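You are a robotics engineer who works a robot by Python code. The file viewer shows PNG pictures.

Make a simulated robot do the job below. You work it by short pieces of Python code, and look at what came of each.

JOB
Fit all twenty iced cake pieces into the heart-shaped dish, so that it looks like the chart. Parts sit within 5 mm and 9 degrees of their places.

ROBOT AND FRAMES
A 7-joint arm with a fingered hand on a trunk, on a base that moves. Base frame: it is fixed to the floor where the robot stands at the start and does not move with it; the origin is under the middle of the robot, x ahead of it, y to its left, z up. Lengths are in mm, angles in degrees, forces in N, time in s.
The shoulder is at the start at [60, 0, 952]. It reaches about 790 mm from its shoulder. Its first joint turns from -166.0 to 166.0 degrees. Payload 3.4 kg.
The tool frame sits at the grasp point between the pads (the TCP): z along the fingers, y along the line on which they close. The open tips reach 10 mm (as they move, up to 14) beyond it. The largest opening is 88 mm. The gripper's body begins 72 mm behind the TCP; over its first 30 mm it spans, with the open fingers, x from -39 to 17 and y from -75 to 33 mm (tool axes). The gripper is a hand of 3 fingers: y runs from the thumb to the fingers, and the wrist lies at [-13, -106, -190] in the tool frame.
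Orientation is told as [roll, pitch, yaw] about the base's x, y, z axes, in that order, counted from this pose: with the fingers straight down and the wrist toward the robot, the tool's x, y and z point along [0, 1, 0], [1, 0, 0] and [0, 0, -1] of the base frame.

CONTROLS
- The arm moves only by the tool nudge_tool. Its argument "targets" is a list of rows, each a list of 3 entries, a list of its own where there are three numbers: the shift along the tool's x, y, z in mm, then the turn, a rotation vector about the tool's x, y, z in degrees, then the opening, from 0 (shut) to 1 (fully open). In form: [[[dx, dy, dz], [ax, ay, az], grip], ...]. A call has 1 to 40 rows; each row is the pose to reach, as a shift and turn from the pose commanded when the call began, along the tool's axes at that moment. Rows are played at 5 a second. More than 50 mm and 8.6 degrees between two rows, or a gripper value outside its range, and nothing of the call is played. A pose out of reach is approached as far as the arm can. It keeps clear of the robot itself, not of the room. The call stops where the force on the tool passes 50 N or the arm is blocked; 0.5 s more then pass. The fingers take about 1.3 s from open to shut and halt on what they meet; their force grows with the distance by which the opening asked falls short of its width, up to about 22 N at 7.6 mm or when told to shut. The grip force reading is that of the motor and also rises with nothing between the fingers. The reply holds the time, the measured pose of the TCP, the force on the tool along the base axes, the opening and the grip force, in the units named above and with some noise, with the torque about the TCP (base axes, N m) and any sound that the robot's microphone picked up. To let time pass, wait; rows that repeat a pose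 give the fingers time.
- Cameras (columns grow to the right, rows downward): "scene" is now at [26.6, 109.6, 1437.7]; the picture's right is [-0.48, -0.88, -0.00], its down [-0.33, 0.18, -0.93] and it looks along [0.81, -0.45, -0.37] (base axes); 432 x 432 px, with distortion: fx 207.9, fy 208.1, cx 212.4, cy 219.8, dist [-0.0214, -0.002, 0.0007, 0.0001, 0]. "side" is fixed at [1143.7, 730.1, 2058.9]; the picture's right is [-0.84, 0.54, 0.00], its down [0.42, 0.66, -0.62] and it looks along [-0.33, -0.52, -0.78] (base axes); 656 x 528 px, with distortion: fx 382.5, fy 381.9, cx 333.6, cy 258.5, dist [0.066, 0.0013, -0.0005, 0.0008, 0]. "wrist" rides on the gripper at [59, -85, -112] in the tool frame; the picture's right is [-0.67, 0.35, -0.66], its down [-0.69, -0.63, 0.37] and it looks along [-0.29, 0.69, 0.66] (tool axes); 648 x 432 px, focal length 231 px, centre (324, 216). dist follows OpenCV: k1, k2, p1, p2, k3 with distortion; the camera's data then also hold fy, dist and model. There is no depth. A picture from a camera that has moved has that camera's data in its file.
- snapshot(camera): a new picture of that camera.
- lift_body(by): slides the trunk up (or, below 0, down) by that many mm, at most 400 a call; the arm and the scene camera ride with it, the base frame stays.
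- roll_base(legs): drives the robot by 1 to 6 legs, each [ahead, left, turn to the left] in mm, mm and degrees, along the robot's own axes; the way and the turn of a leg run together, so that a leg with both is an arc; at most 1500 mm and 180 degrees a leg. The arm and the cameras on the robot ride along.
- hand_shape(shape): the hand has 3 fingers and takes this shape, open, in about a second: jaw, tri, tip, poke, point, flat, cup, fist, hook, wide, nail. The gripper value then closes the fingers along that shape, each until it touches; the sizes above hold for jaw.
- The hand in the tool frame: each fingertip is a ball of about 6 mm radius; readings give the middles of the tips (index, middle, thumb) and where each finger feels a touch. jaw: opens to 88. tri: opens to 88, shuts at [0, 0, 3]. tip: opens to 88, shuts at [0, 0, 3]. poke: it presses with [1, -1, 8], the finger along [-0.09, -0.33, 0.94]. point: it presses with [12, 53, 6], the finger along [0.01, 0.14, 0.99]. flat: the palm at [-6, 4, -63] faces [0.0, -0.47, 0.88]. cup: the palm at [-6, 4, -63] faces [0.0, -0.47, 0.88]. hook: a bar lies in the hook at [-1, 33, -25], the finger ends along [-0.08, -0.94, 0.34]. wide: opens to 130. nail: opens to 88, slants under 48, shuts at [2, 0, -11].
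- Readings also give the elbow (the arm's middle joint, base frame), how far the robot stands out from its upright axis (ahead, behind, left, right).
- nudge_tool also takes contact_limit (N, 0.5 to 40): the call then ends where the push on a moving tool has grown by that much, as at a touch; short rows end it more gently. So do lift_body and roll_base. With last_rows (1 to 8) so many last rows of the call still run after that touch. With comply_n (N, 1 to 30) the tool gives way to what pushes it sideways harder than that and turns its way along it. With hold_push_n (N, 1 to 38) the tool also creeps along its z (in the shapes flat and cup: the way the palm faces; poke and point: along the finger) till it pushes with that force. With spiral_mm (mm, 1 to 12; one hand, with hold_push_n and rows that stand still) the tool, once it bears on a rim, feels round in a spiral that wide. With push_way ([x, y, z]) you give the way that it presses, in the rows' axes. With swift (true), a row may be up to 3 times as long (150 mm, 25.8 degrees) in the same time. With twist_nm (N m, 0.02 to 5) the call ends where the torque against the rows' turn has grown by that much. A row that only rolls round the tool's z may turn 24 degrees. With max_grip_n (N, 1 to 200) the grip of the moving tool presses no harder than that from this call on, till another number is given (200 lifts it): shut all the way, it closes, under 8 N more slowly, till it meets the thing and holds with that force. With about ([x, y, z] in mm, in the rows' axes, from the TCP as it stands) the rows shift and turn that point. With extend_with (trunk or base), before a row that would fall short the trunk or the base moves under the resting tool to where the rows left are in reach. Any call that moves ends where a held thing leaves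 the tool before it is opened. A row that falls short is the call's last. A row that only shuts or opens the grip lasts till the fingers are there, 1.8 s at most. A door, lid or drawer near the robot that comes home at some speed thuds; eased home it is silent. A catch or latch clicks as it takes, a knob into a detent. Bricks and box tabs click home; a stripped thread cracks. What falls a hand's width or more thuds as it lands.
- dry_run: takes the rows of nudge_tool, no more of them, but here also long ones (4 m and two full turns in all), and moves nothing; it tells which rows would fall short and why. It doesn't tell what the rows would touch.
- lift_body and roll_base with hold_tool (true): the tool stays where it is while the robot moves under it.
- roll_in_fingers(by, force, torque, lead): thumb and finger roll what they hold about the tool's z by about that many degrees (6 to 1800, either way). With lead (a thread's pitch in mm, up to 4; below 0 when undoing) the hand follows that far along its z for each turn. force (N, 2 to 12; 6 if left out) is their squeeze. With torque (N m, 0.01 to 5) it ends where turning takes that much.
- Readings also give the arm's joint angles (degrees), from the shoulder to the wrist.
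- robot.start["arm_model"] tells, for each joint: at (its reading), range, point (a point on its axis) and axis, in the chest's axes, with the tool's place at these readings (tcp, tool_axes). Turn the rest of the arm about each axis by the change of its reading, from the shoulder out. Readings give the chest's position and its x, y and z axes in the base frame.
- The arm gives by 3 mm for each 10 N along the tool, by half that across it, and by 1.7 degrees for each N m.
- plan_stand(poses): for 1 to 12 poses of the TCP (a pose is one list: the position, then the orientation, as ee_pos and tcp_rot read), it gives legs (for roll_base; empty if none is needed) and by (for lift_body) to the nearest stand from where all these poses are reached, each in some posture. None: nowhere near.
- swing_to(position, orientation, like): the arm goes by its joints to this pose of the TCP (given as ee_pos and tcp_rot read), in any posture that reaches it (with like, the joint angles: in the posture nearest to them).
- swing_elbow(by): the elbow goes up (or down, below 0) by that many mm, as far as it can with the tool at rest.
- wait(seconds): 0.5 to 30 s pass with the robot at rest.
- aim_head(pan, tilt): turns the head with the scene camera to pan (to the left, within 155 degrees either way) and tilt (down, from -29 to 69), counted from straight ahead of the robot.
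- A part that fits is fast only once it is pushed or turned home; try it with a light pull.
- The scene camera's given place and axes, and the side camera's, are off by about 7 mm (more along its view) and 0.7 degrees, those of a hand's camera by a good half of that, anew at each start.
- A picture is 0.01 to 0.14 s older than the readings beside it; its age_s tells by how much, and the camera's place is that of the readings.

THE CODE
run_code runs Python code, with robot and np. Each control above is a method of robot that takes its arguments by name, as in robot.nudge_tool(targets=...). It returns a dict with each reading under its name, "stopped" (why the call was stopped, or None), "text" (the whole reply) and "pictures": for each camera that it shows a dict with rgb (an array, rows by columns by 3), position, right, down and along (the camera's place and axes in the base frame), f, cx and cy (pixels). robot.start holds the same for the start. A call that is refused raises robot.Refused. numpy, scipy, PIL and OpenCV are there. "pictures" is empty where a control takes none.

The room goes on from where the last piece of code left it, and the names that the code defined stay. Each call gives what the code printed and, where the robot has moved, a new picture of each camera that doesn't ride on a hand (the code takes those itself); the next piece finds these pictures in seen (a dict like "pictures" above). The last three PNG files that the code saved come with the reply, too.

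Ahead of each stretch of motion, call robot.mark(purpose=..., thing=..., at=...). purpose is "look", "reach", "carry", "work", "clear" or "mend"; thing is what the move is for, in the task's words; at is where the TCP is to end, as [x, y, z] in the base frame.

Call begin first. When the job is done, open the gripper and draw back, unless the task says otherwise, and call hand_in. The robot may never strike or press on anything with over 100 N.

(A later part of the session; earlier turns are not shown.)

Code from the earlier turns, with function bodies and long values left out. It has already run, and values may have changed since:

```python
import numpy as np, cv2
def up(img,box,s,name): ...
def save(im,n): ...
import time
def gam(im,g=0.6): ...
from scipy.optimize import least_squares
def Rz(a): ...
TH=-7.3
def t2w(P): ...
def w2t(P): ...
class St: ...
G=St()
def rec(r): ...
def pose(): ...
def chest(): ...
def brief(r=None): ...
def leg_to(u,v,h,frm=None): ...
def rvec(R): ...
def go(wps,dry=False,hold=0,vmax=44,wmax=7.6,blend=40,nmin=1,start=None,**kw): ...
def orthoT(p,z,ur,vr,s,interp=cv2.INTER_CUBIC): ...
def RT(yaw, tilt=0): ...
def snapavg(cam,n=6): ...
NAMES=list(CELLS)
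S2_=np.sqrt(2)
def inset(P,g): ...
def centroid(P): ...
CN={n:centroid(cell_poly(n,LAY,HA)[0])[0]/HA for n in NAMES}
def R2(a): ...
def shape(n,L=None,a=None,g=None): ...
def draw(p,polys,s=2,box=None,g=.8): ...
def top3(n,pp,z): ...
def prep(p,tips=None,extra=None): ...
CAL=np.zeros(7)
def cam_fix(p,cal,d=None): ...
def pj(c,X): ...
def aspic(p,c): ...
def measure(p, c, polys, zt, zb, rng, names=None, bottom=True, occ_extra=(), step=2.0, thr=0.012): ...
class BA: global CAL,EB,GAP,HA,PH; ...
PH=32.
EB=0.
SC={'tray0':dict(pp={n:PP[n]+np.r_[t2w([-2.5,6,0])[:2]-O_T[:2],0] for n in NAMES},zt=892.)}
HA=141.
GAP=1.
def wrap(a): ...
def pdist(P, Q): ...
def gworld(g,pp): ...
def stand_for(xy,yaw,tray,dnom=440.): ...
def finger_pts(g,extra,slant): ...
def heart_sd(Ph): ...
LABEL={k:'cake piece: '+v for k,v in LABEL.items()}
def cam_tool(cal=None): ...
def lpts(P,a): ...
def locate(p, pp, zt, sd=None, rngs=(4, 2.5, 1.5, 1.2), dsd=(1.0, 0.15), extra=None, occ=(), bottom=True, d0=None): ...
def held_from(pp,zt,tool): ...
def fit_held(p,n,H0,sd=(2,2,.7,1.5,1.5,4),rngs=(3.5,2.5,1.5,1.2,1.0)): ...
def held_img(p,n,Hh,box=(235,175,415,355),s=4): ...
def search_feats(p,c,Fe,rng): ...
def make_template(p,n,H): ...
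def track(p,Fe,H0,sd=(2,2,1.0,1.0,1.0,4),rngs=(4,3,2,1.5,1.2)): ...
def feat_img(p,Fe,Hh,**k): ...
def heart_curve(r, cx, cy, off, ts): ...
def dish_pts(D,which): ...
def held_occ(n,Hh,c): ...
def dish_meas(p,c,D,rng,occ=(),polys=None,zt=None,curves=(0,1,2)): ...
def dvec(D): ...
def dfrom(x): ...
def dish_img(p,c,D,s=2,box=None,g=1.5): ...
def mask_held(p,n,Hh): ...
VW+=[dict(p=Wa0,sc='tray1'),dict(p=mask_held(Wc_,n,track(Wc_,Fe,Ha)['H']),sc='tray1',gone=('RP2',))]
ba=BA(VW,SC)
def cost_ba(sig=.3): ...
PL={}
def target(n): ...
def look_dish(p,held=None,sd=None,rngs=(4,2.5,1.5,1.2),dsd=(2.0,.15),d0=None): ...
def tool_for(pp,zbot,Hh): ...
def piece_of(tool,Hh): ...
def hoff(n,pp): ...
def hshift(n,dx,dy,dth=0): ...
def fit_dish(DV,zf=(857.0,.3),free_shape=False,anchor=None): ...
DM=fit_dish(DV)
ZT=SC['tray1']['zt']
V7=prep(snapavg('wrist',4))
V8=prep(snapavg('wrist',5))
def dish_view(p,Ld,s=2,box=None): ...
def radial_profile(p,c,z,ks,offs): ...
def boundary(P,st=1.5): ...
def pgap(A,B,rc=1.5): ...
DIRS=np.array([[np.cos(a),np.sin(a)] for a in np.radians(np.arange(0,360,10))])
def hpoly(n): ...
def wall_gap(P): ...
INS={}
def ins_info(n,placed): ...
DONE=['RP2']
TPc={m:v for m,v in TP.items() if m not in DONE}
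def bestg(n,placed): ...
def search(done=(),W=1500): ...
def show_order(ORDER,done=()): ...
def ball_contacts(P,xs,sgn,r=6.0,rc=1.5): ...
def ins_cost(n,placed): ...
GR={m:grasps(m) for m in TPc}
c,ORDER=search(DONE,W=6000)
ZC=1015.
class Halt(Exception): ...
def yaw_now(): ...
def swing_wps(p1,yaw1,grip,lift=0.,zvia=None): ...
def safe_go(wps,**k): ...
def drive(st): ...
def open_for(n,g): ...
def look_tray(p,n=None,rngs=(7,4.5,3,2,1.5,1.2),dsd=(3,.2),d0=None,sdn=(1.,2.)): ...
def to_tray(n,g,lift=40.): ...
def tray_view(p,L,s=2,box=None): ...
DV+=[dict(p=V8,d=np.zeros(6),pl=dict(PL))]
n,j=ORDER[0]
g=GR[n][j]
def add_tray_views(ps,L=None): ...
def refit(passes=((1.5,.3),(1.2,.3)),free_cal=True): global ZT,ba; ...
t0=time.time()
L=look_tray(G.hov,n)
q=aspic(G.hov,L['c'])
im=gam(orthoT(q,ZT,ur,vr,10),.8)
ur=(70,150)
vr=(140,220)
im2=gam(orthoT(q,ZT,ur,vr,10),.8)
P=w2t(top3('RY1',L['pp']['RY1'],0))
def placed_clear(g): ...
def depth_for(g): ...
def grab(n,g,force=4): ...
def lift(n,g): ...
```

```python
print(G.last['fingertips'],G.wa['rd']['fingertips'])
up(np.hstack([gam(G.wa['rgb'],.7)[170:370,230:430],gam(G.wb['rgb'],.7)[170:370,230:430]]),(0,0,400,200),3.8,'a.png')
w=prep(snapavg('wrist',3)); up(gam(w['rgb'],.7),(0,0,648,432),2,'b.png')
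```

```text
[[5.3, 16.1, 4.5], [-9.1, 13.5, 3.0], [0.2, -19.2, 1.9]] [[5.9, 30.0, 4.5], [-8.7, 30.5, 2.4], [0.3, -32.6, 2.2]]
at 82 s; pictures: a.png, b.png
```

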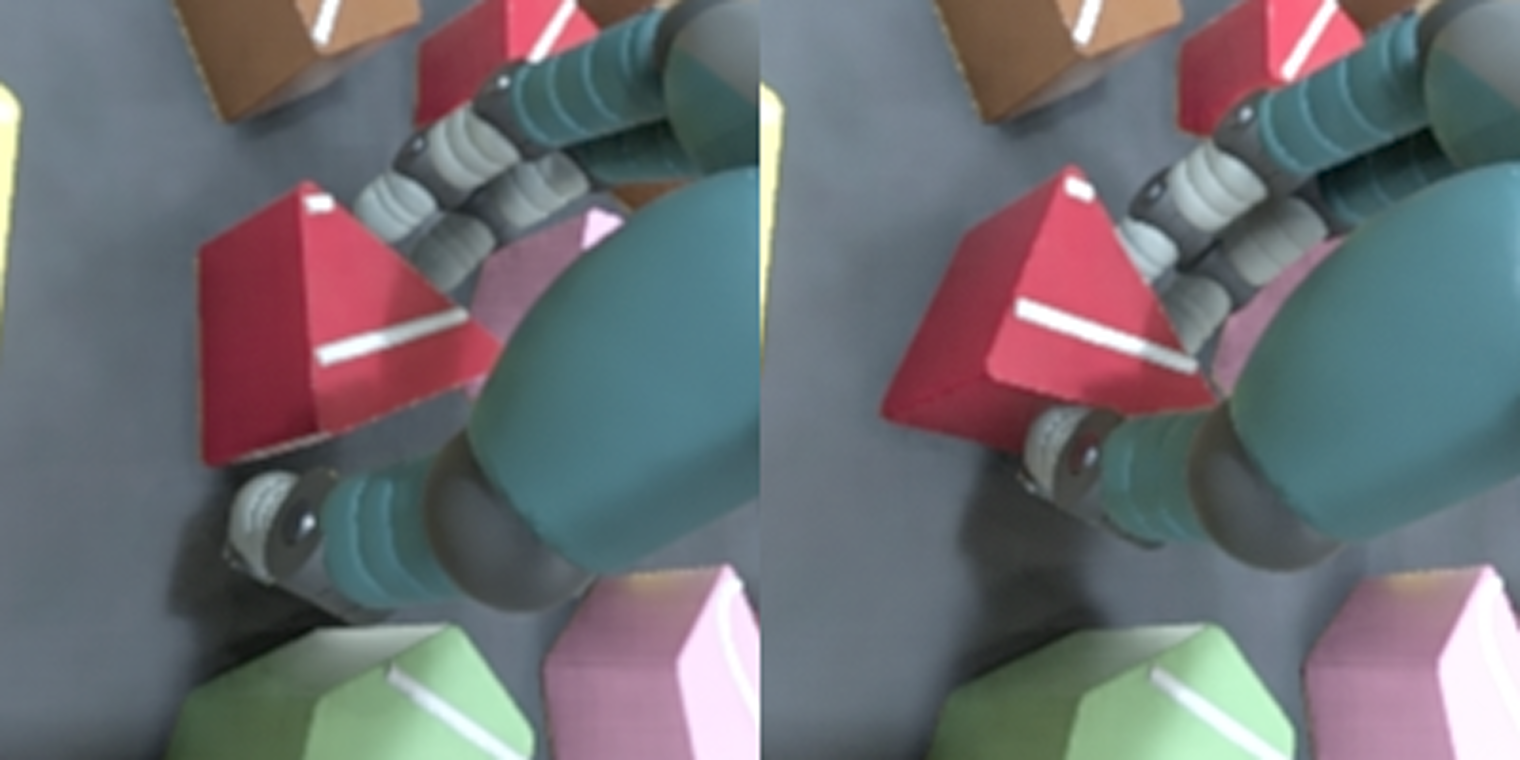

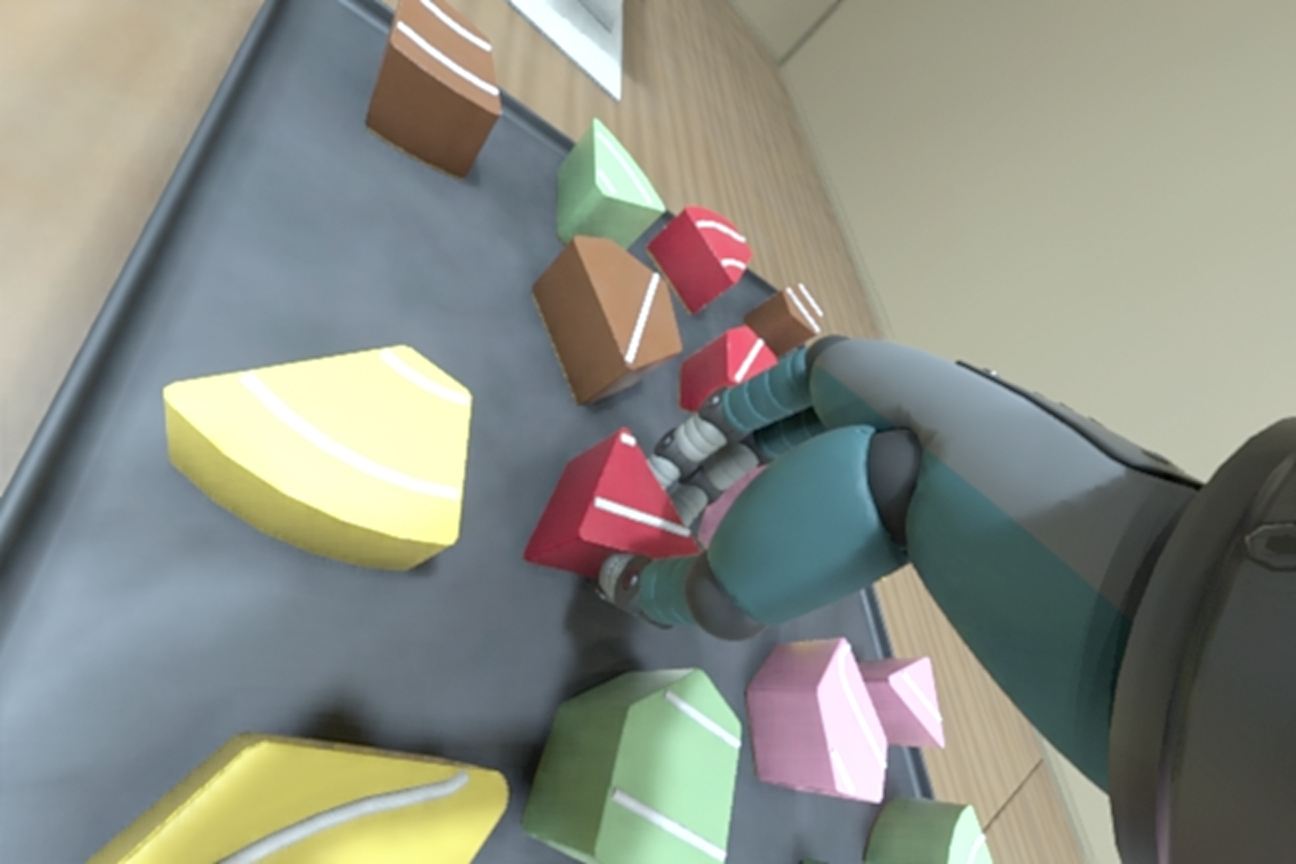

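```python
def track_multi(p,Fe,H0,yaws=range(-40,41,5),shifts=((0,0),(4,0),(-4,0),(0,4),(0,-4),(4,4),(4,-4),(-4,4),(-4,-4))):
    best=[]
    for a in yaws:
        for sx,sy in shifts:
            H=(H0[0]+[sx,sy,0],Rz(a)@H0[1])
            try: F=track(p,Fe,H,sd=(4,4,.7,1,1,6),rngs=(5,3,1.5))
            except Exception: continue
            best.append((sum(F['n'][:2])+F['n'][3],F))
    best.sort(key=lambda b:-b[0]); return best[0][1]
Ff=track_multi(w,G.Fe,G.Ha,range(-40,41,10)); H1=Ff['H']
F1=fit_held(w,n,H1,sd=(2,2,1,2,2,4)); H1=F1['H']
print(Ff['n'],Ff['med'],F1['x'],F1['med'],F1['n'],'tilt',F1['tilt'],'rot',rvec(H1[1]@G.Ha[1].T),'shift',H1[0]-G.Ha[0])
S=shape(n); P=(np.c_[S,np.zeros(len(S))]@H1[1].T+H1[0]); print(P, centroid(P[:,:2])[0])
save(held_img(w,n,H1,s=5),'a.png')
```

```text
[23, 37, 22, 20] 0.22 [ 0.14 -0.12 -0.48  0.62 -0.24  0.04] 0.07096007621658756 93 tilt [-0.21  0.82] rot [ 0.53 -0.27 26.74] shift [ 6.7  -7.58  0.05]
[[ 19.63 -23.18  -3.25]
 [-29.81  -0.36  -2.74]
 [ 24.92  19.79  -2.65]] [ 4.91 -1.25]
at 82 s; pictures: a.png
```

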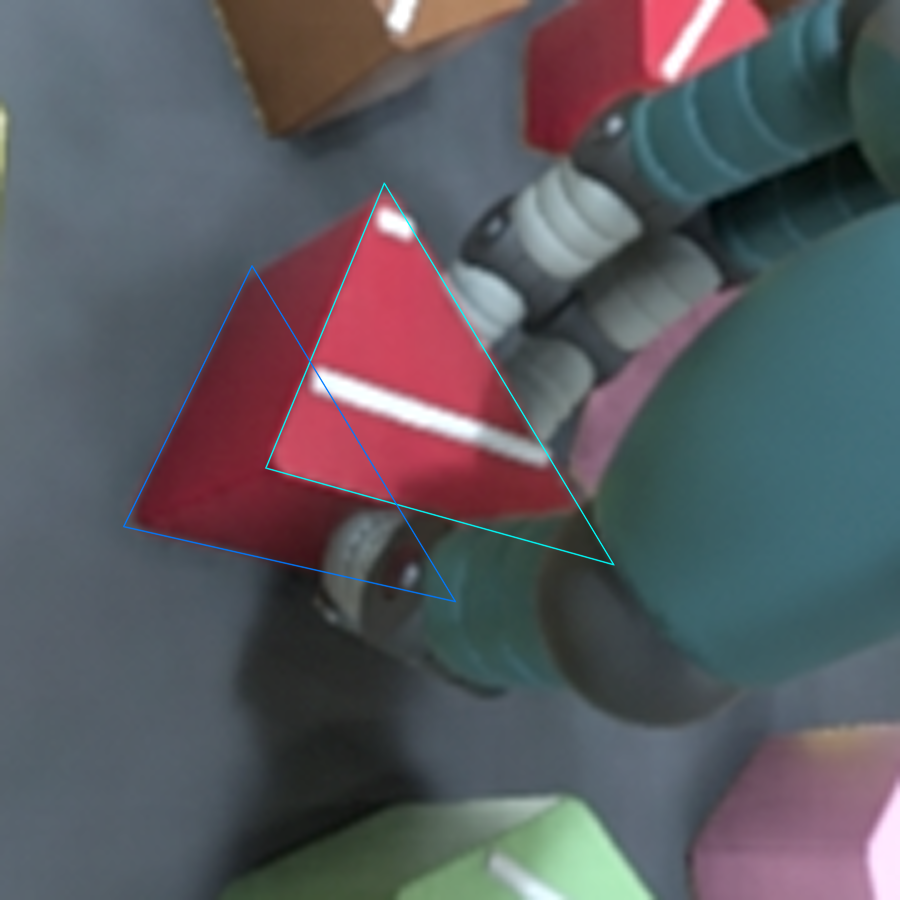

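```python
def regrasp_record(n,g,H,tips):
    g=dict(g); c=(H[1].T@(-H[0]))[:2]; ey=H[1].T[:2,1]; ey=ey/np.linalg.norm(ey); ph=np.degrees(np.arctan2(ey[1],ey[0])); dph=float(wrap(ph-g['ph']))
    T=np.array(tips)[:,:2].copy(); T[:2,1]+=2.3; T[2,1]-=2.3
    g.update(c=c,ey=ey,ex=np.array([-ey[1],ey[0]]),ph=ph,y1=g['y1']+dph,tips=T,half=T[:2,1].max(),w=T[:2,1].mean()-T[2,1]-12)
    F=finger_pts(g,3.0,5.0)+CN[n]*HA; g['dish']={m:float(pdist(hpoly(m),F)[0].min()-6.5) for m in NAMES if m!=n}; g['rim']=float(heart_sd(F).min()-6.5)
    return g
pp_,zb_,_=piece_of(G.La['tool'],H1); G.Ha=held_from(pp_,ZT,G.La['tool']); G.wa=w; G.Fe=make_template(w,n,G.Ha); G.H=G.Ha
g=regrasp_record(n,g,G.H,G.last['fingertips']); print(g['y1'],g['rim'],placed_clear(g))
p,R=pose(); robot.mark(purpose='carry',thing=LABEL[n],at=np.r_[gworld(g,target(n))[0],886].round(0).tolist())
r=go([(p+[0,0,14],R,0)],vmax=8); brief(); print(r.get('touch'),r['fingertips'])
w=prep(snapavg('wrist',3)); F=track(w,G.Fe,G.H,sd=(2,2,1.5,4,4,4),rngs=(6,4,3,2,1.5,1.2)); print(F['x'],F['med'],F['n'],F['tilt'])
save(feat_img(w,G.Fe,F['H']),'a.png')
```

```text
-68.4549350276223 -19.898425456887196 42.85674947639391
t 83.3 stop None ee(T) [193.1 171.6 897.6] rot [-0.2, -0.5, 47.6] F [0.8, 0.4, 0.2] open 19.2 3.9 q [-51.7, 30.8, -17.1, 89.9, 39.6, 28.9, -45.4] chest(T) [-269.3 -198.7 1002.7] hd -0.32
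[[6.6, 12.5, 4.0], None, [2.0, -14.4, 1.9]] [[5.7, 16.0, 4.8], [-9.1, 13.5, 3.0], [-0.1, -18.3, 2.2]]
[ 0.8   0.61 -0.1   0.57 -0.03 -1.83] 0.08 [41, 38, 16, 20] [-0.15  0.96]
at 83 s; pictures: scene, side, a.png
```

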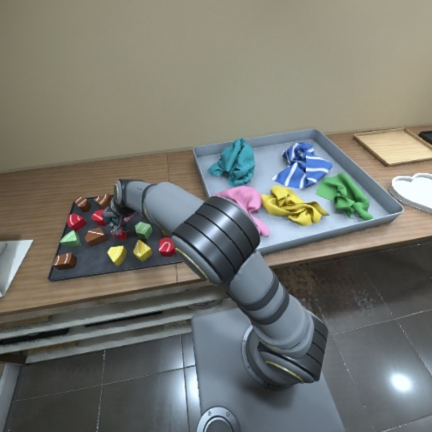

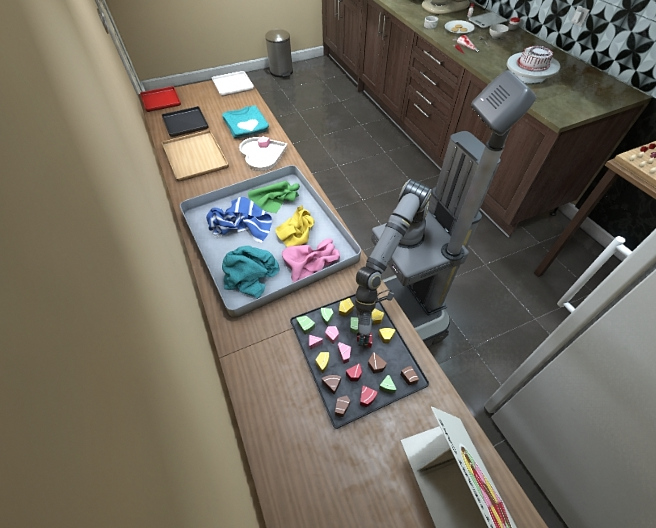

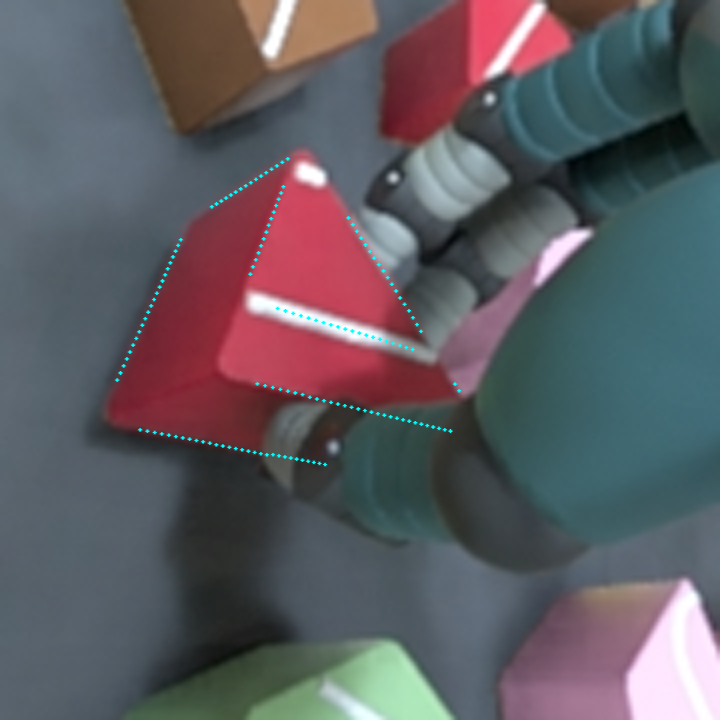

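```python
r=rec(robot.wait(seconds=3)); brief(); print(r.get('touch'))
w2=prep(snapavg('wrist',3)); F2=track(w2,G.Fe,G.H,sd=(2,2,1.5,4,4,4),rngs=(6,4,3,2,1.5,1.2)); print(F2['x'],F2['med'],F2['n'],F2['tilt'])
```

```text
t 86.3 stop None ee(T) [192.8 171.7 897.7] rot [-0.2, -0.5, 47.6] F [0.0, 0.3, -0.6] open 19.2 3.9 q [-51.7, 30.8, -17.1, 89.9, 39.6, 28.9, -45.4] chest(T) [-269.3 -198.7 1002.7] hd -0.32
[[7.1, 12.6, 4.1], None, [1.9, -13.4, 2.4]]
[ 0.8   0.62 -0.08  0.53 -0.08 -1.86] 0.08 [41, 38, 16, 20] [-0.1   0.92]
at 86 s; pictures: scene, side
```

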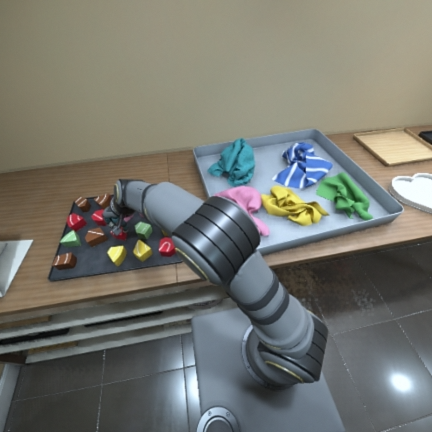

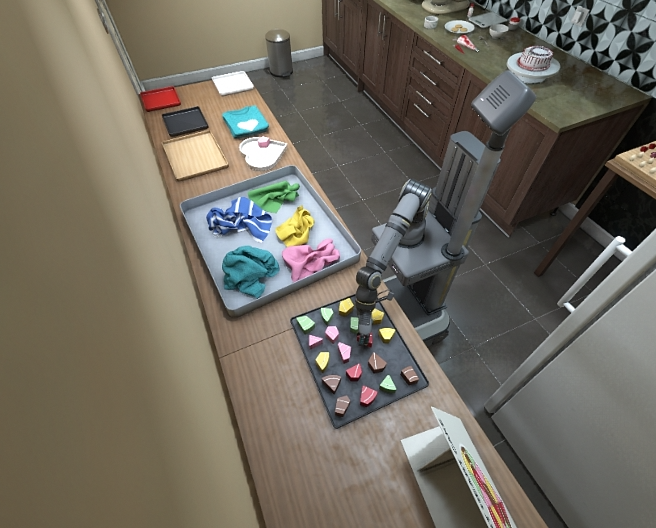

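```python
WB=0.7   # the wall gives this much more room than it looks
def to_h(pp): return np.r_[R2(-DM['pose'][2])@(pp[:2]-DM['pose'][:2]),wrap(pp[2]-DM['pose'][2])]
def hp_act(m): h=to_h(PL[m]); return shape(m)@R2(h[2]).T+h[:2]
def poly_at(n,x): return shape(n)@R2(x[2]).T+CN[n]*HA+x[:2]
def plan_insert(n,g,bias=(0,0)):
    nb={m:hp_act(m) for m in INS[n][0] if m in PL}; wall=INS[n][1].min()<1.5
    B0=boundary(inset(shape(n),1.5),3.)
    def gaps(x):
        B=B0@R2(x[2]).T+CN[n]*HA+x[:2]; out=[pdist(P,B)[0]-1.5 for P in nb.values()]
        if wall: out.append(heart_sd(B)-1.5+WB)
        return np.concatenate(out+[np.array([9.])])
    x=least_squares(lambda x:np.r_[np.minimum(gaps(x)-.35,0),(x[:2]-bias)*.6,x[2]*.4],np.zeros(3),diff_step=None,x_scale=1.,method='trf').x if (nb or wall) else np.r_[bias,0.]
    A=poly_at(n,x); cn=np.array([min([pgap(A+3.5*e,P) for P in nb.values()]+[4.]) for e in DIRS]); cw=np.array([wall_gap(A+3.5*e)+WB for e in DIRS]) if wall else np.full(36,4.)
    ca=np.minimum(cn,cw); mode=1 if ca.max()>=1.7 else 2; cc=ca if mode==1 else cn; e=DIRS[cc.argmax()]
    dist=float(np.clip(3.5*2.3/max(cc.max(),.5),2.5,5.5)) if (nb or wall) else 0.
    Fp=finger_pts(g,3.0,5.0)@R2(x[2]).T+CN[n]*HA+x[:2]; Fp=np.vstack([Fp,Fp+e*dist])
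    fc=min([pdist(hp_act(m),Fp)[0].min()-6.5 for m in PL]+[99]); rc=heart_sd(Fp).min()-6.5
    ztcp=899.3 if fc<0.3 else 885. if rc<0.5 else 0.
    return dict(x=x,e=e,dist=dist,mode=mode,clear=round(float(cc.max()),1),fc=round(fc,1),rc=round(rc,1),ztcp=ztcp,mingap=round(float(gaps(x).min()),2))
def ppose(n,I,k=0.): return hshift(n,*(I['x'][:2]+I['e']*k),I['x'][2])
def see(n,rngs=(4,2.5,1.5,1.2),k=5,sd=None):
    p=prep(snapavg('wrist',k)); F=track(p,G.Fe,G.H); G.H=F['H']; L=look_dish(p,(n,G.H),sd,rngs=rngs,dsd=(2.5,.15)); pc=piece_of(L['tool'],G.H); G.p,G.L,G.pc=p,L,pc
    mv={m:np.round(L['pp'][m]-PL[m],1).tolist() for m in PL if np.abs((L['pp'][m]-PL[m])*[1,1,.5]).max()>.45}
    print('  held',F['x'].round(1),F['med'],F['n'],'| dish d',L['d'][:3].round(1),round(L['med'],2),L['nex'],'| off',hoff(n,pc[0]),'z',round(pc[1],1),'tilt',pc[2].round(1),mv)
    return L,pc
def to_dish(n,g):
    I=G.I=plan_insert(n,g); print({k:(np.round(v,2).tolist() if k in 'xe' or k=='dist' else v) for k,v in I.items()})
    pt,Rt=tool_for(ppose(n,I,I['dist']),896,G.H); y1=g['y1']+float(wrap(np.degrees(np.arctan2(Rt[1,1],Rt[0,1]))-TH-g['y1']))
    st=G.stand if getattr(G,'stand',None) is not None else stand_for(pt[:2],y1,False); G.stand=None; print('stand',st[0],np.round(st[1:],1),'yaw',round(y1))
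    drive(st[0])
    wps=swing_wps(np.r_[pt[:2],1000],y1,0.)+[(pt,Rt,0.)]
    safe_go(wps,blend=45); G.yaw=y1; brief()
    L,pc=see(n,rngs=(8,5,3,2,1.5,1.2)); G.dhov=(mask_held(G.p,n,G.H),L)
def dish_shot(n=None,s=2,box=None):
    q=aspic(G.p,G.L['c']); polys=[(top3(m,pp,DM['zf']+PH),(0,200,255)) for m,pp in G.L['pp'].items()]
    if n:
        S=shape(n); t,R=G.L['tool']; polys.append(((np.c_[S,np.zeros(len(S))]@G.H[1].T+G.H[0])@R.T+t,(0,255,0)))
    X=dish_pts(DM,1)[0]; X=np.vstack([X[:140],X[140:][::-1]]); im=draw(q,polys,s,box,1.0); x0,y0=(box or (0,0))[:2]; c=G.L['c']; X=X[(X-c[0])@c[1][2]>30]
    for uv in (pj(c,X)-[x0,y0]+.5)*s-.5: cv2.circle(im,(int(uv[0]*16),int(uv[1]*16)),14,(255,0,0),-1,cv2.LINE_AA,4)
    return im
G.H=F2['H']; lift(n,g); to_dish(n,g); save(dish_shot(n),'b.png')
```

```text
lifted 18.9 3.7 [ 0.04  0.6   0.53  0.15 -0.46  0.8 ] 0.11 [41, 38, 16, 20] tilt [0.35 1.07] top z in tool -2.5
{'x': [0.0, 0.0, 0.0], 'e': [0.5, 0.87], 'dist': 2.5, 'mode': 1, 'clear': 4.0, 'fc': np.float64(40.9), 'rc': np.float64(-19.9), 'ztcp': 885.0, 'mingap': 1.04}
stand [-324.   -532.71] [443.1 -49.6 -19.9  -1.5] yaw -70
t 95.3 stop None ee(T) [  72.  -966.9  923.5] rot [0.2, -0.8, -76.8] F [-0.4, -0.1, -0.5] open 18.6 4.0 q [11.4, 37.1, -52.9, 89.8, 32.2, 31.0, -1.1] chest(T) [-322.8 -532.5 1002.4] hd 0.17
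  held [ 0.3  0.4  0.1  0.3 -1.2 -1.6] 0.12 [40, 39, 15, 20] | dish d [ 0.2 -0.3  0.1] 0.21 319 | off [4.73 3.05 1.52] z 895.2 tilt [ 1.3 -0.1] {}
at 95 s; pictures: scene, side, a.png, b.png
```

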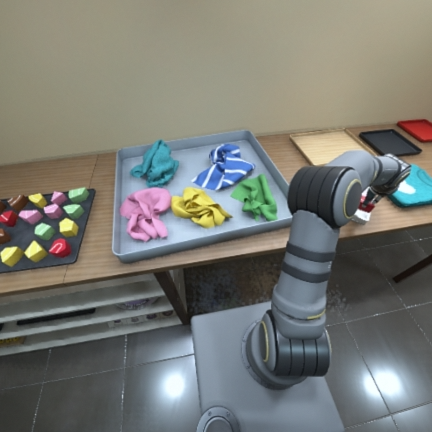

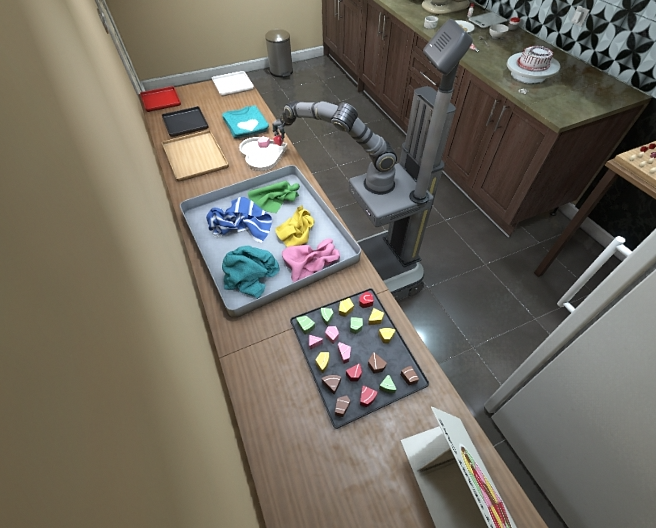

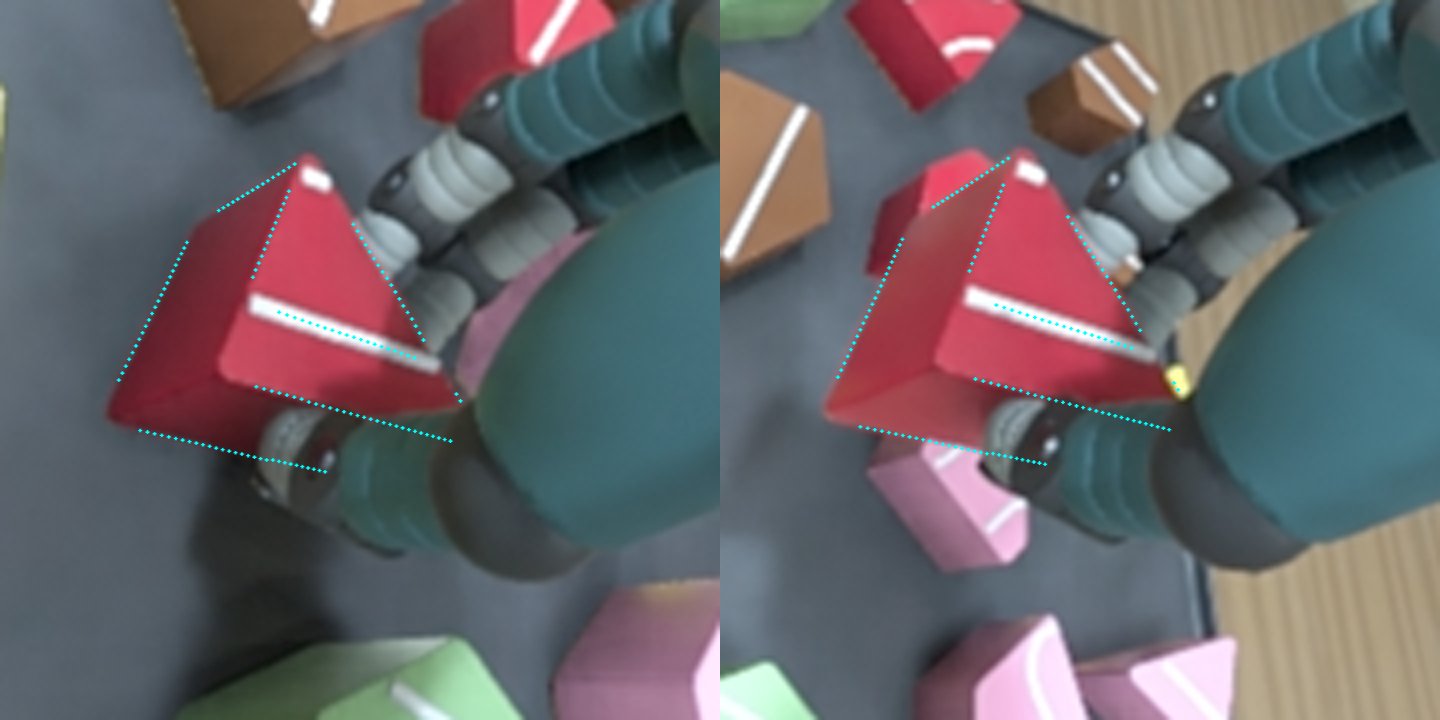

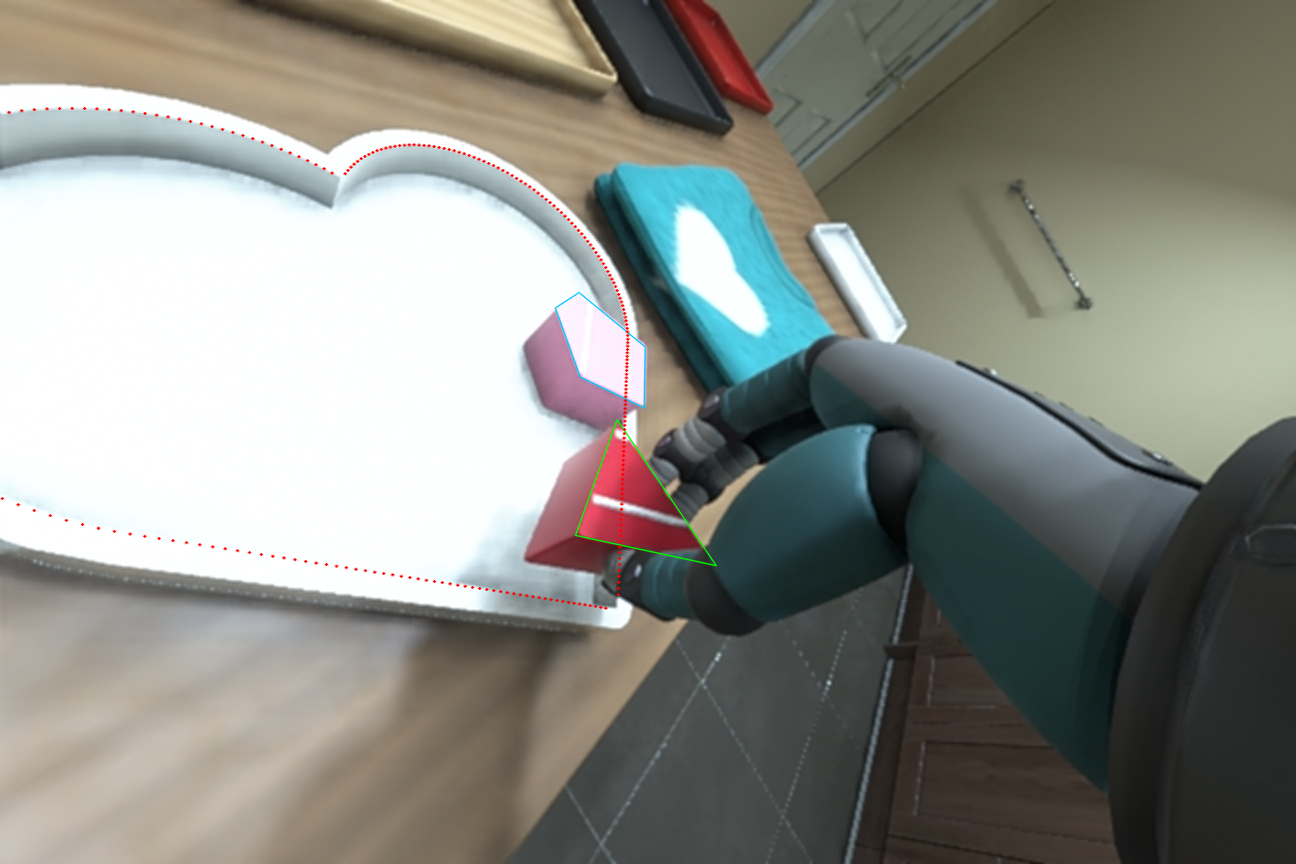

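```python
DV+=[dict(p=G.dhov[0],d=G.L['d'].copy(),pl=dict(PL),sxy=1.0)]
old=DM; fit_dish(DV,free_shape=True); DM=fit_dish(DV)
L=look_dish(V8,sd={'RP2':(1.5,3)}); print(hoff('RP2',L['pp']['RP2'])); PL['RP2']=L['pp']['RP2']
L=look_dish(G.p,(n,G.H),sd={'RP2':(1.5,3)}); print(hoff('RP2',L['pp']['RP2']),L['med']); G.L=L; G.pc=piece_of(L['tool'],G.H)
def zrel(I):
    t,R=tool_for(ppose(n,I),858.,G.H); return 858.+max(0,I['ztcp']-t[2])
def insert(n,g):
    I=G.I; zr=zrel(I); T=lambda k,z:tool_for(ppose(n,I,k),z,G.H)+(0.,); d=I['dist']
    if I['mode']==1: wps=[T(d,892.),T(d,zr+2.5),T(0,zr)]
    else: wps=[T(d,892.),T(d,878.),T(0,877.)]
    r=go(wps,vmax=4.8,blend=1.5,start=G.L['tool'],contact_limit=2.2); print('  stop:',r['stopped'],r['wrist_force'],'zr',round(zr,1))
    see(n); return r
def adjust(n,z=None,k=0.,extra=(0,0),lim=2.2):
    I=G.I; pp=ppose(n,I,k)+np.r_[R2(DM['pose'][2])@extra,0]; t,R=tool_for(pp,zrel(I) if z is None else z,G.H)
    r=go([(t,R,0.)],vmax=3,start=G.L['tool'],contact_limit=lim); print('  stop:',r['stopped'],r['wrist_force']); see(n); return r
def release(n,g,extra=10.):
    robot.mark(purpose='clear',thing=LABEL[n],at=(pose()[0]+[0,0,45]).round(0).tolist())
    og=(G.last['opening']+extra)/88; r=rec(robot.nudge_tool(targets=[[[0,0,0],[0,0,0],og]])); G.grip=og
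    p=prep(snapavg('wrist',5)); L=look_dish(p,(n,G.H),d0=G.L['d']*0,dsd=(2.5,.15))
    H0=held_from(G.pc[0],DM['zf']+PH,L['tool']); F=track(p,G.Fe,H0,sd=(2,2,1.5,1.5,1.5,4),rngs=(5,3.5,2.5,1.5,1.2)); pc=piece_of(L['tool'],F['H'])
    PL[n]=pc[0]; L=look_dish(p,sd={n:(.6,1.2)},dsd=(2.5,.15)); PL.update(L['pp']); G.p,G.L=p,L; DONE.append(n)
    print('released',n,'touch',r.get('touch'),'off',hoff(n,PL[n]),'z',round(pc[1],1),'tilt',pc[2].round(1),F['med'],F['n'])
r=insert(n,g); save(dish_shot(n,3,(130,100,450,400)),'a.png')
```

```text
[  42.8  -974.69] 1.39 {'r': 69.76, 'cx': 49.31, 'cy': 147.92, 'zf': 857.01, 'zr': 874.31, 'o1': 0.22, 'o2': 7.8} a= 139.46 sd [0.21 0.14 0.42 0.29 0.33 0.17 0.18] 45.4
[  42.79 -974.68] 1.38 {'r': 69.74, 'cx': 49.31, 'cy': 147.94, 'zf': 857.01, 'zr': 874.29, 'o1': 0.23, 'o2': 7.82} a= 139.48 sd [0.18 0.12 0.37 0.29 0.31 0.13 0.13] 45.4
[ 0.95 -0.87 -0.21]
[ 1.7  -0.58 -0.28] 0.1868768470524878
  stop: None [1.5, -1.7, 0.6] zr 858.0
  held [ 0.2  0.8  0.4 -1.   1.3  0. ] 0.16 [32, 40, 16, 20] | dish d [ 0.1 -0.9  0.4] 0.26 341 | off [-0.25  0.52  0.14] z 858.2 tilt [-1.7  1.1] {'RP2': [-0.4, -0.7, -0.3]}
at 98 s; pictures: scene, side, a.png
```

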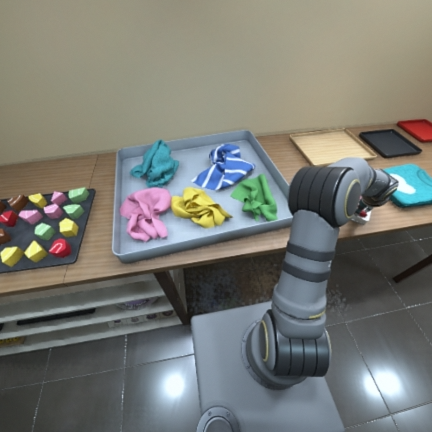

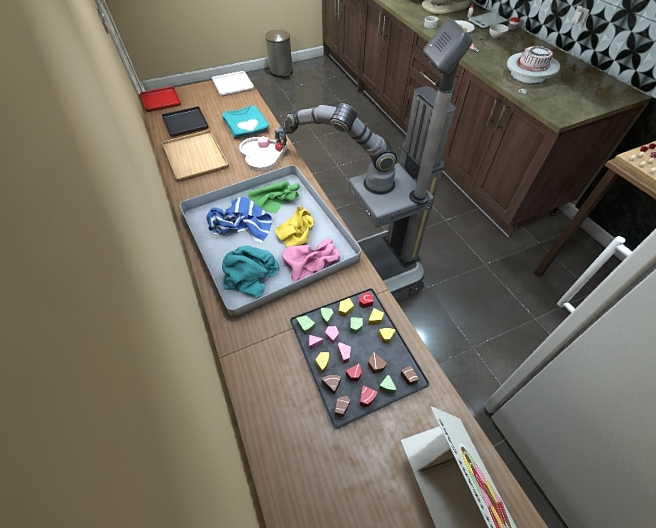

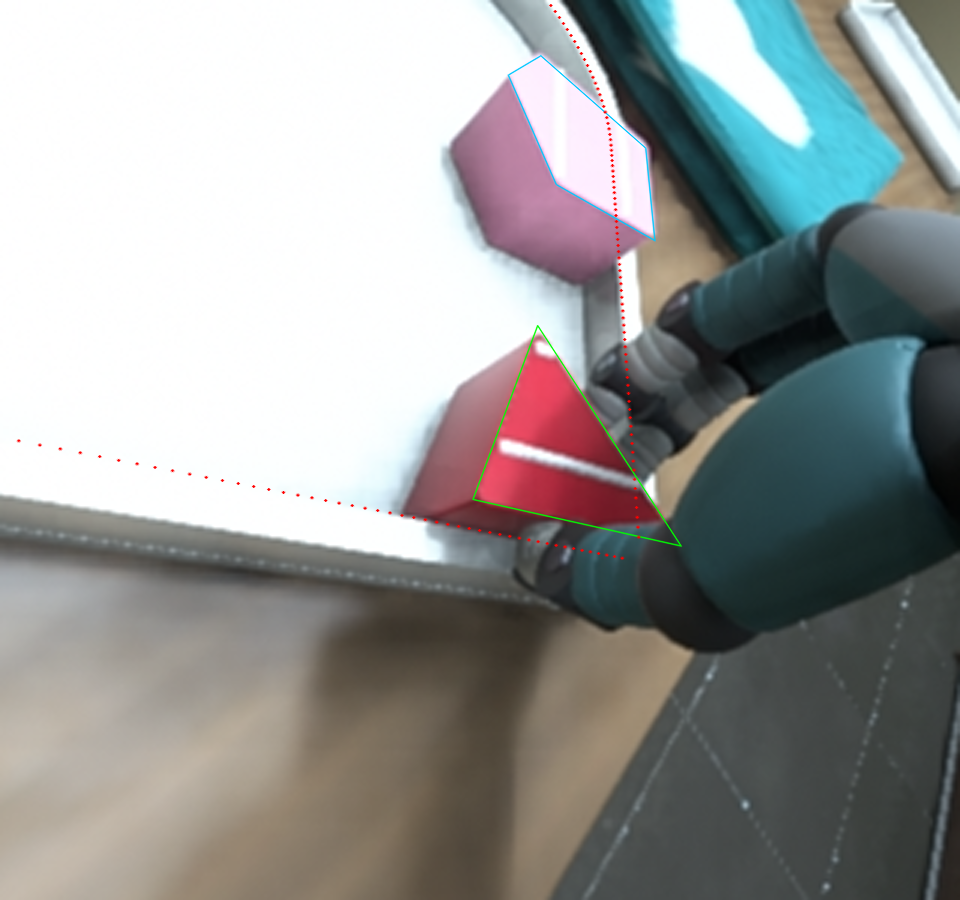

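```python
DV+=[dict(p=mask_held(G.p,n,G.H),d=G.L['d'].copy(),pl=dict(PL),sxy=1.0)]
release(n,g); save(dish_shot(None,3,(130,100,450,400)),'a.png')
```

```text
released LR3 touch None off [-0.36  0.83  0.19] z 856.9 tilt [-0.5  0.1] 0.16 [27, 62, 16, 20]
at 100 s; pictures: scene, side, a.png
```

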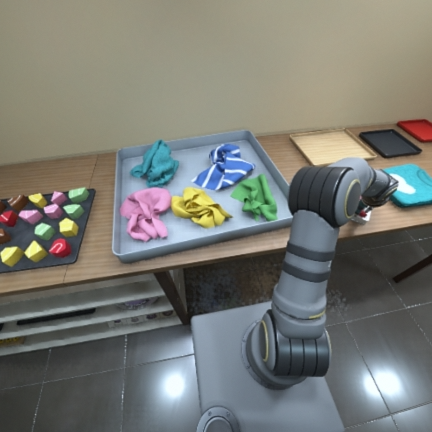

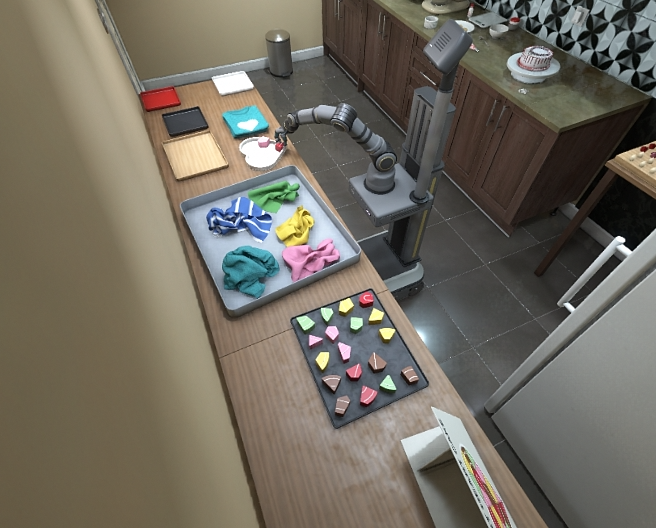

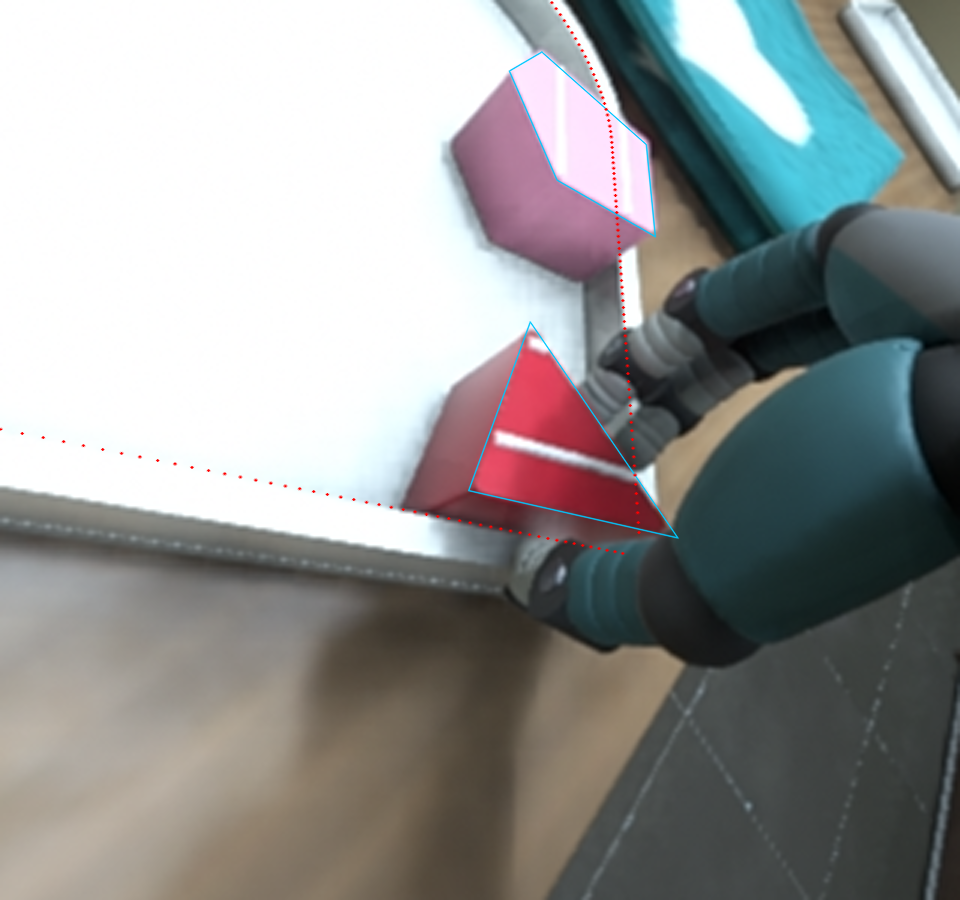

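```python
ZP=DM['zf']   # height of the placed pieces' underside
DJ=[dict(p=V7,names=['RP2']),dict(p=V8,names=['RP2']),dict(p=G.dhov[0],names=['RP2']),dict(p=G.p,names=['RP2','LR3'])]+[dict(p=v['p'],names=[]) for v in DV[:3]]
for v in DJ: v['d']=np.zeros(6); v['ep']={m:m for m in v['names']}
DM.update(ob=7.8,zb=852.7)
DK2=['r','zf','zr','o1','o2']
def fit_joint(DJ,PLE,rngs=(3,1.5,1.2),free_cal=False,verbose=True):
    # PLE: epoch key -> pose; v['ep']: name -> epoch key
    keys=list(PLE); SH={m:shape(m) for m in NAMES}; nb=3+len(DK2)+1+7
    x=np.r_[DM['pose'],[DM[k] for k in DK2],ZP,CAL,np.concatenate([PLE[k] for k in keys]),np.concatenate([v['d'] for v in DJ])]; nv=nb+3*len(keys)
    def Dof(x):
        D=dict(DM,pose=x[:3],**dict(zip(DK2,x[3:8]))); D['cx']=D['r']/S2_; D['cy']=3*D['cx']; return D
    x0=x.copy(); sd=np.full(len(x),5.); x0[6]=0; sd[6]=.5; x0[8]=857.2; sd[8]=.7; sd[9:16]=[.5,.5,.5,.06,.06,.06,.1] if free_cal else 1e-4; x0[nv:]=0
    sd[nv:]=np.concatenate([[v.get('sxy',1.),v.get('sxy',1.),.8,.12,.12,.15] for v in DJ])
    for rng in rngs:
        D=Dof(x); M=[]
        for j,v in enumerate(DJ):
            c=cam_fix(v['p'],x[9:16],x[nv+6*j:nv+6*j+6]); ix={m:nb+3*keys.index(k) for m,k in v['ep'].items()}
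            polys={m:(SH[m]@R2(x[i+2]).T+x[i:i+2],SH[m]) for m,i in ix.items()}; zt={m:x[8]+PH for m in polys}
            md=dish_meas(v['p'],c,D,rng,(),polys,zt); mp=measure(v['p'],c,polys,zt,{m:x[8] for m in polys},rng,occ_extra=[wall_occ]) if polys else []
            cat=lambda L,f,sh=(0,):np.concatenate([f(a) for a in L]+[np.zeros(sh)])
            M.append(dict(md=md,L=cat(mp,lambda a:lpts(SH[a['n']],a),(0,2)),i=cat(mp,lambda a:np.full(len(a['f']),ix[a['n']])).astype(int),lev=cat(mp,lambda a:np.full(len(a['f']),a['lev'])),
                uv=np.vstack([cat(md,lambda a:a['uv'],(0,2)),cat(mp,lambda a:a['uv']-a['nr']*EB*np.sign((a['cin']-a['cout']).sum(1))[:,None],(0,2))]),nr=cat(md+mp,lambda a:a['nr'],(0,2)),w=cat(md+mp,lambda a:a['w']),
                kind=np.r_[cat(md,lambda a:np.full(len(a['k']),a['c'])),3+cat(mp,lambda a:np.full(len(a['f']),a['lev']))]))
        def rv(x,j,X):
            m=M[j]; th=np.radians(x[m['i']+2]); co,si=np.cos(th),np.sin(th); L=m['L']
            P=np.vstack([X[a['c']][a['k']] for a in m['md']]+[np.c_[x[m['i']]+co*L[:,0]-si*L[:,1],x[m['i']+1]+si*L[:,0]+co*L[:,1],x[8]+PH*m['lev']]])
            return ((pj(cam_fix(DJ[j]['p'],x[9:16],x[nv+6*j:nv+6*j+6]),P)-m['uv'])*m['nr']).sum(1)
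        DX=lambda x:{k:dish_pts(Dof(x),k)[0] for k in range(3)}; sig=max(.3,rng/5)
        for it in range(3):
            H=np.diag(1/sd**2); b=-(x-x0)/sd**2; X=DX(x); E=np.eye(len(x))*1e-3; Xs=[DX(x+E[k]) for k in range(8)]; rr=[]
            for j in range(len(DJ)):
                r=rv(x,j,X); rr.append(r); u=list(range(16))+sorted({int(i)+o for i in M[j]['i'] for o in range(3)})+list(range(nv+6*j,nv+6*j+6))
                J=np.stack([(rv(x+E[k],j,Xs[k] if k<8 else X)-r)/1e-3 for k in u],1); w=.2*(M[j]['w']/sig)**2/(1+(r/(2*sig))**2)
                H[np.ix_(u,u)]+=J.T@(J*w[:,None]); b[u]-=J.T@(w*r)
            x=x+np.linalg.solve(H,b)
    C=np.sqrt(np.diag(np.linalg.inv(H)))
    for j,v in enumerate(DJ): v['d']=x[nv+6*j:nv+6*j+6]
    if verbose:
        print('a',round(2*x[3],2),dict(zip(DK2+['ZP'],x[3:9].round(2).tolist())),'sd',C[3:9].round(2),'cal',x[9:16].round(2),[round(float(np.median(np.abs(r))),2) for r in rr])
        k=np.concatenate([m['kind'] for m in M]); r=np.concatenate(rr); print('mean res by kind',[round(float(np.median(r[k==i])),2) if (k==i).any() else None for i in range(5)])
    return Dof(x),x[8],{k:x[nb+3*i:nb+3*i+3] for i,k in enumerate(keys)},x[9:16]
def wall_occ(X,o):
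    # is the sight line from X cut by the dish's wall?
    out=np.zeros(len(X),bool); low=X[:,2]<DM['zr']
    if low.any():
        t=(DM['zr']+1.5-X[low,2])/(o[2]-X[low,2]); Q=X[low,:2]+(o[:2]-X[low,:2])*t[:,None]
        out[low]=heart_sd((Q-DM['pose'][:2])@R2(DM['pose'][2]))<.5
    return out
D2,zp,ple,cal=fit_joint(DJ,dict(PL))
def hoffD(D,m,pp): return np.r_[R2(-D['pose'][2])@(pp[:2]-D['pose'][:2])-CN[m]*2*D['r'],wrap(pp[2]-D['pose'][2])].round(2)
print({m:hoffD(D2,m,pp) for m,pp in ple.items()})
D3,zp3,ple3,cal=fit_joint(DJ,dict(PL),free_cal=True); print({m:hoffD(D3,m,pp) for m,pp in ple3.items()})
```

```text
a 139.4 {'r': 69.7, 'zf': 856.62, 'zr': 873.97, 'o1': 0.22, 'o2': 7.79, 'ZP': 858.19} sd [0.2  0.51 0.46 0.1  0.1  0.35] cal [-5.11  0.06  4.77 -0.17  0.08 -0.37  0.  ] [0.17, 0.14, 0.17, 0.2, 0.16, 0.14, 0.15]
mean res by kind [0.0, 0.09, -0.07, -0.41, 0.18]
{'RP2': array([ 0.1 , -1.07, -0.61]), 'LR3': array([-1.26,  1.03,  0.29])}
a 139.34 {'r': 69.67, 'zf': 856.37, 'zr': 873.76, 'o1': 0.17, 'o2': 7.73, 'ZP': 857.93} sd [0.21 0.6  0.55 0.1  0.1  0.47] cal [-5.32  0.14  5.06 -0.21  0.02 -0.38  0.09] [0.16, 0.13, 0.17, 0.19, 0.15, 0.13, 0.14]
mean res by kind [0.0, 0.09, -0.07, -0.39, 0.18]
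{'RP2': array([ 0.08, -1.07, -0.63]), 'LR3': array([-1.24,  1.09,  0.3 ])}
at 100 s; pictures: none, as the robot has not moved
```

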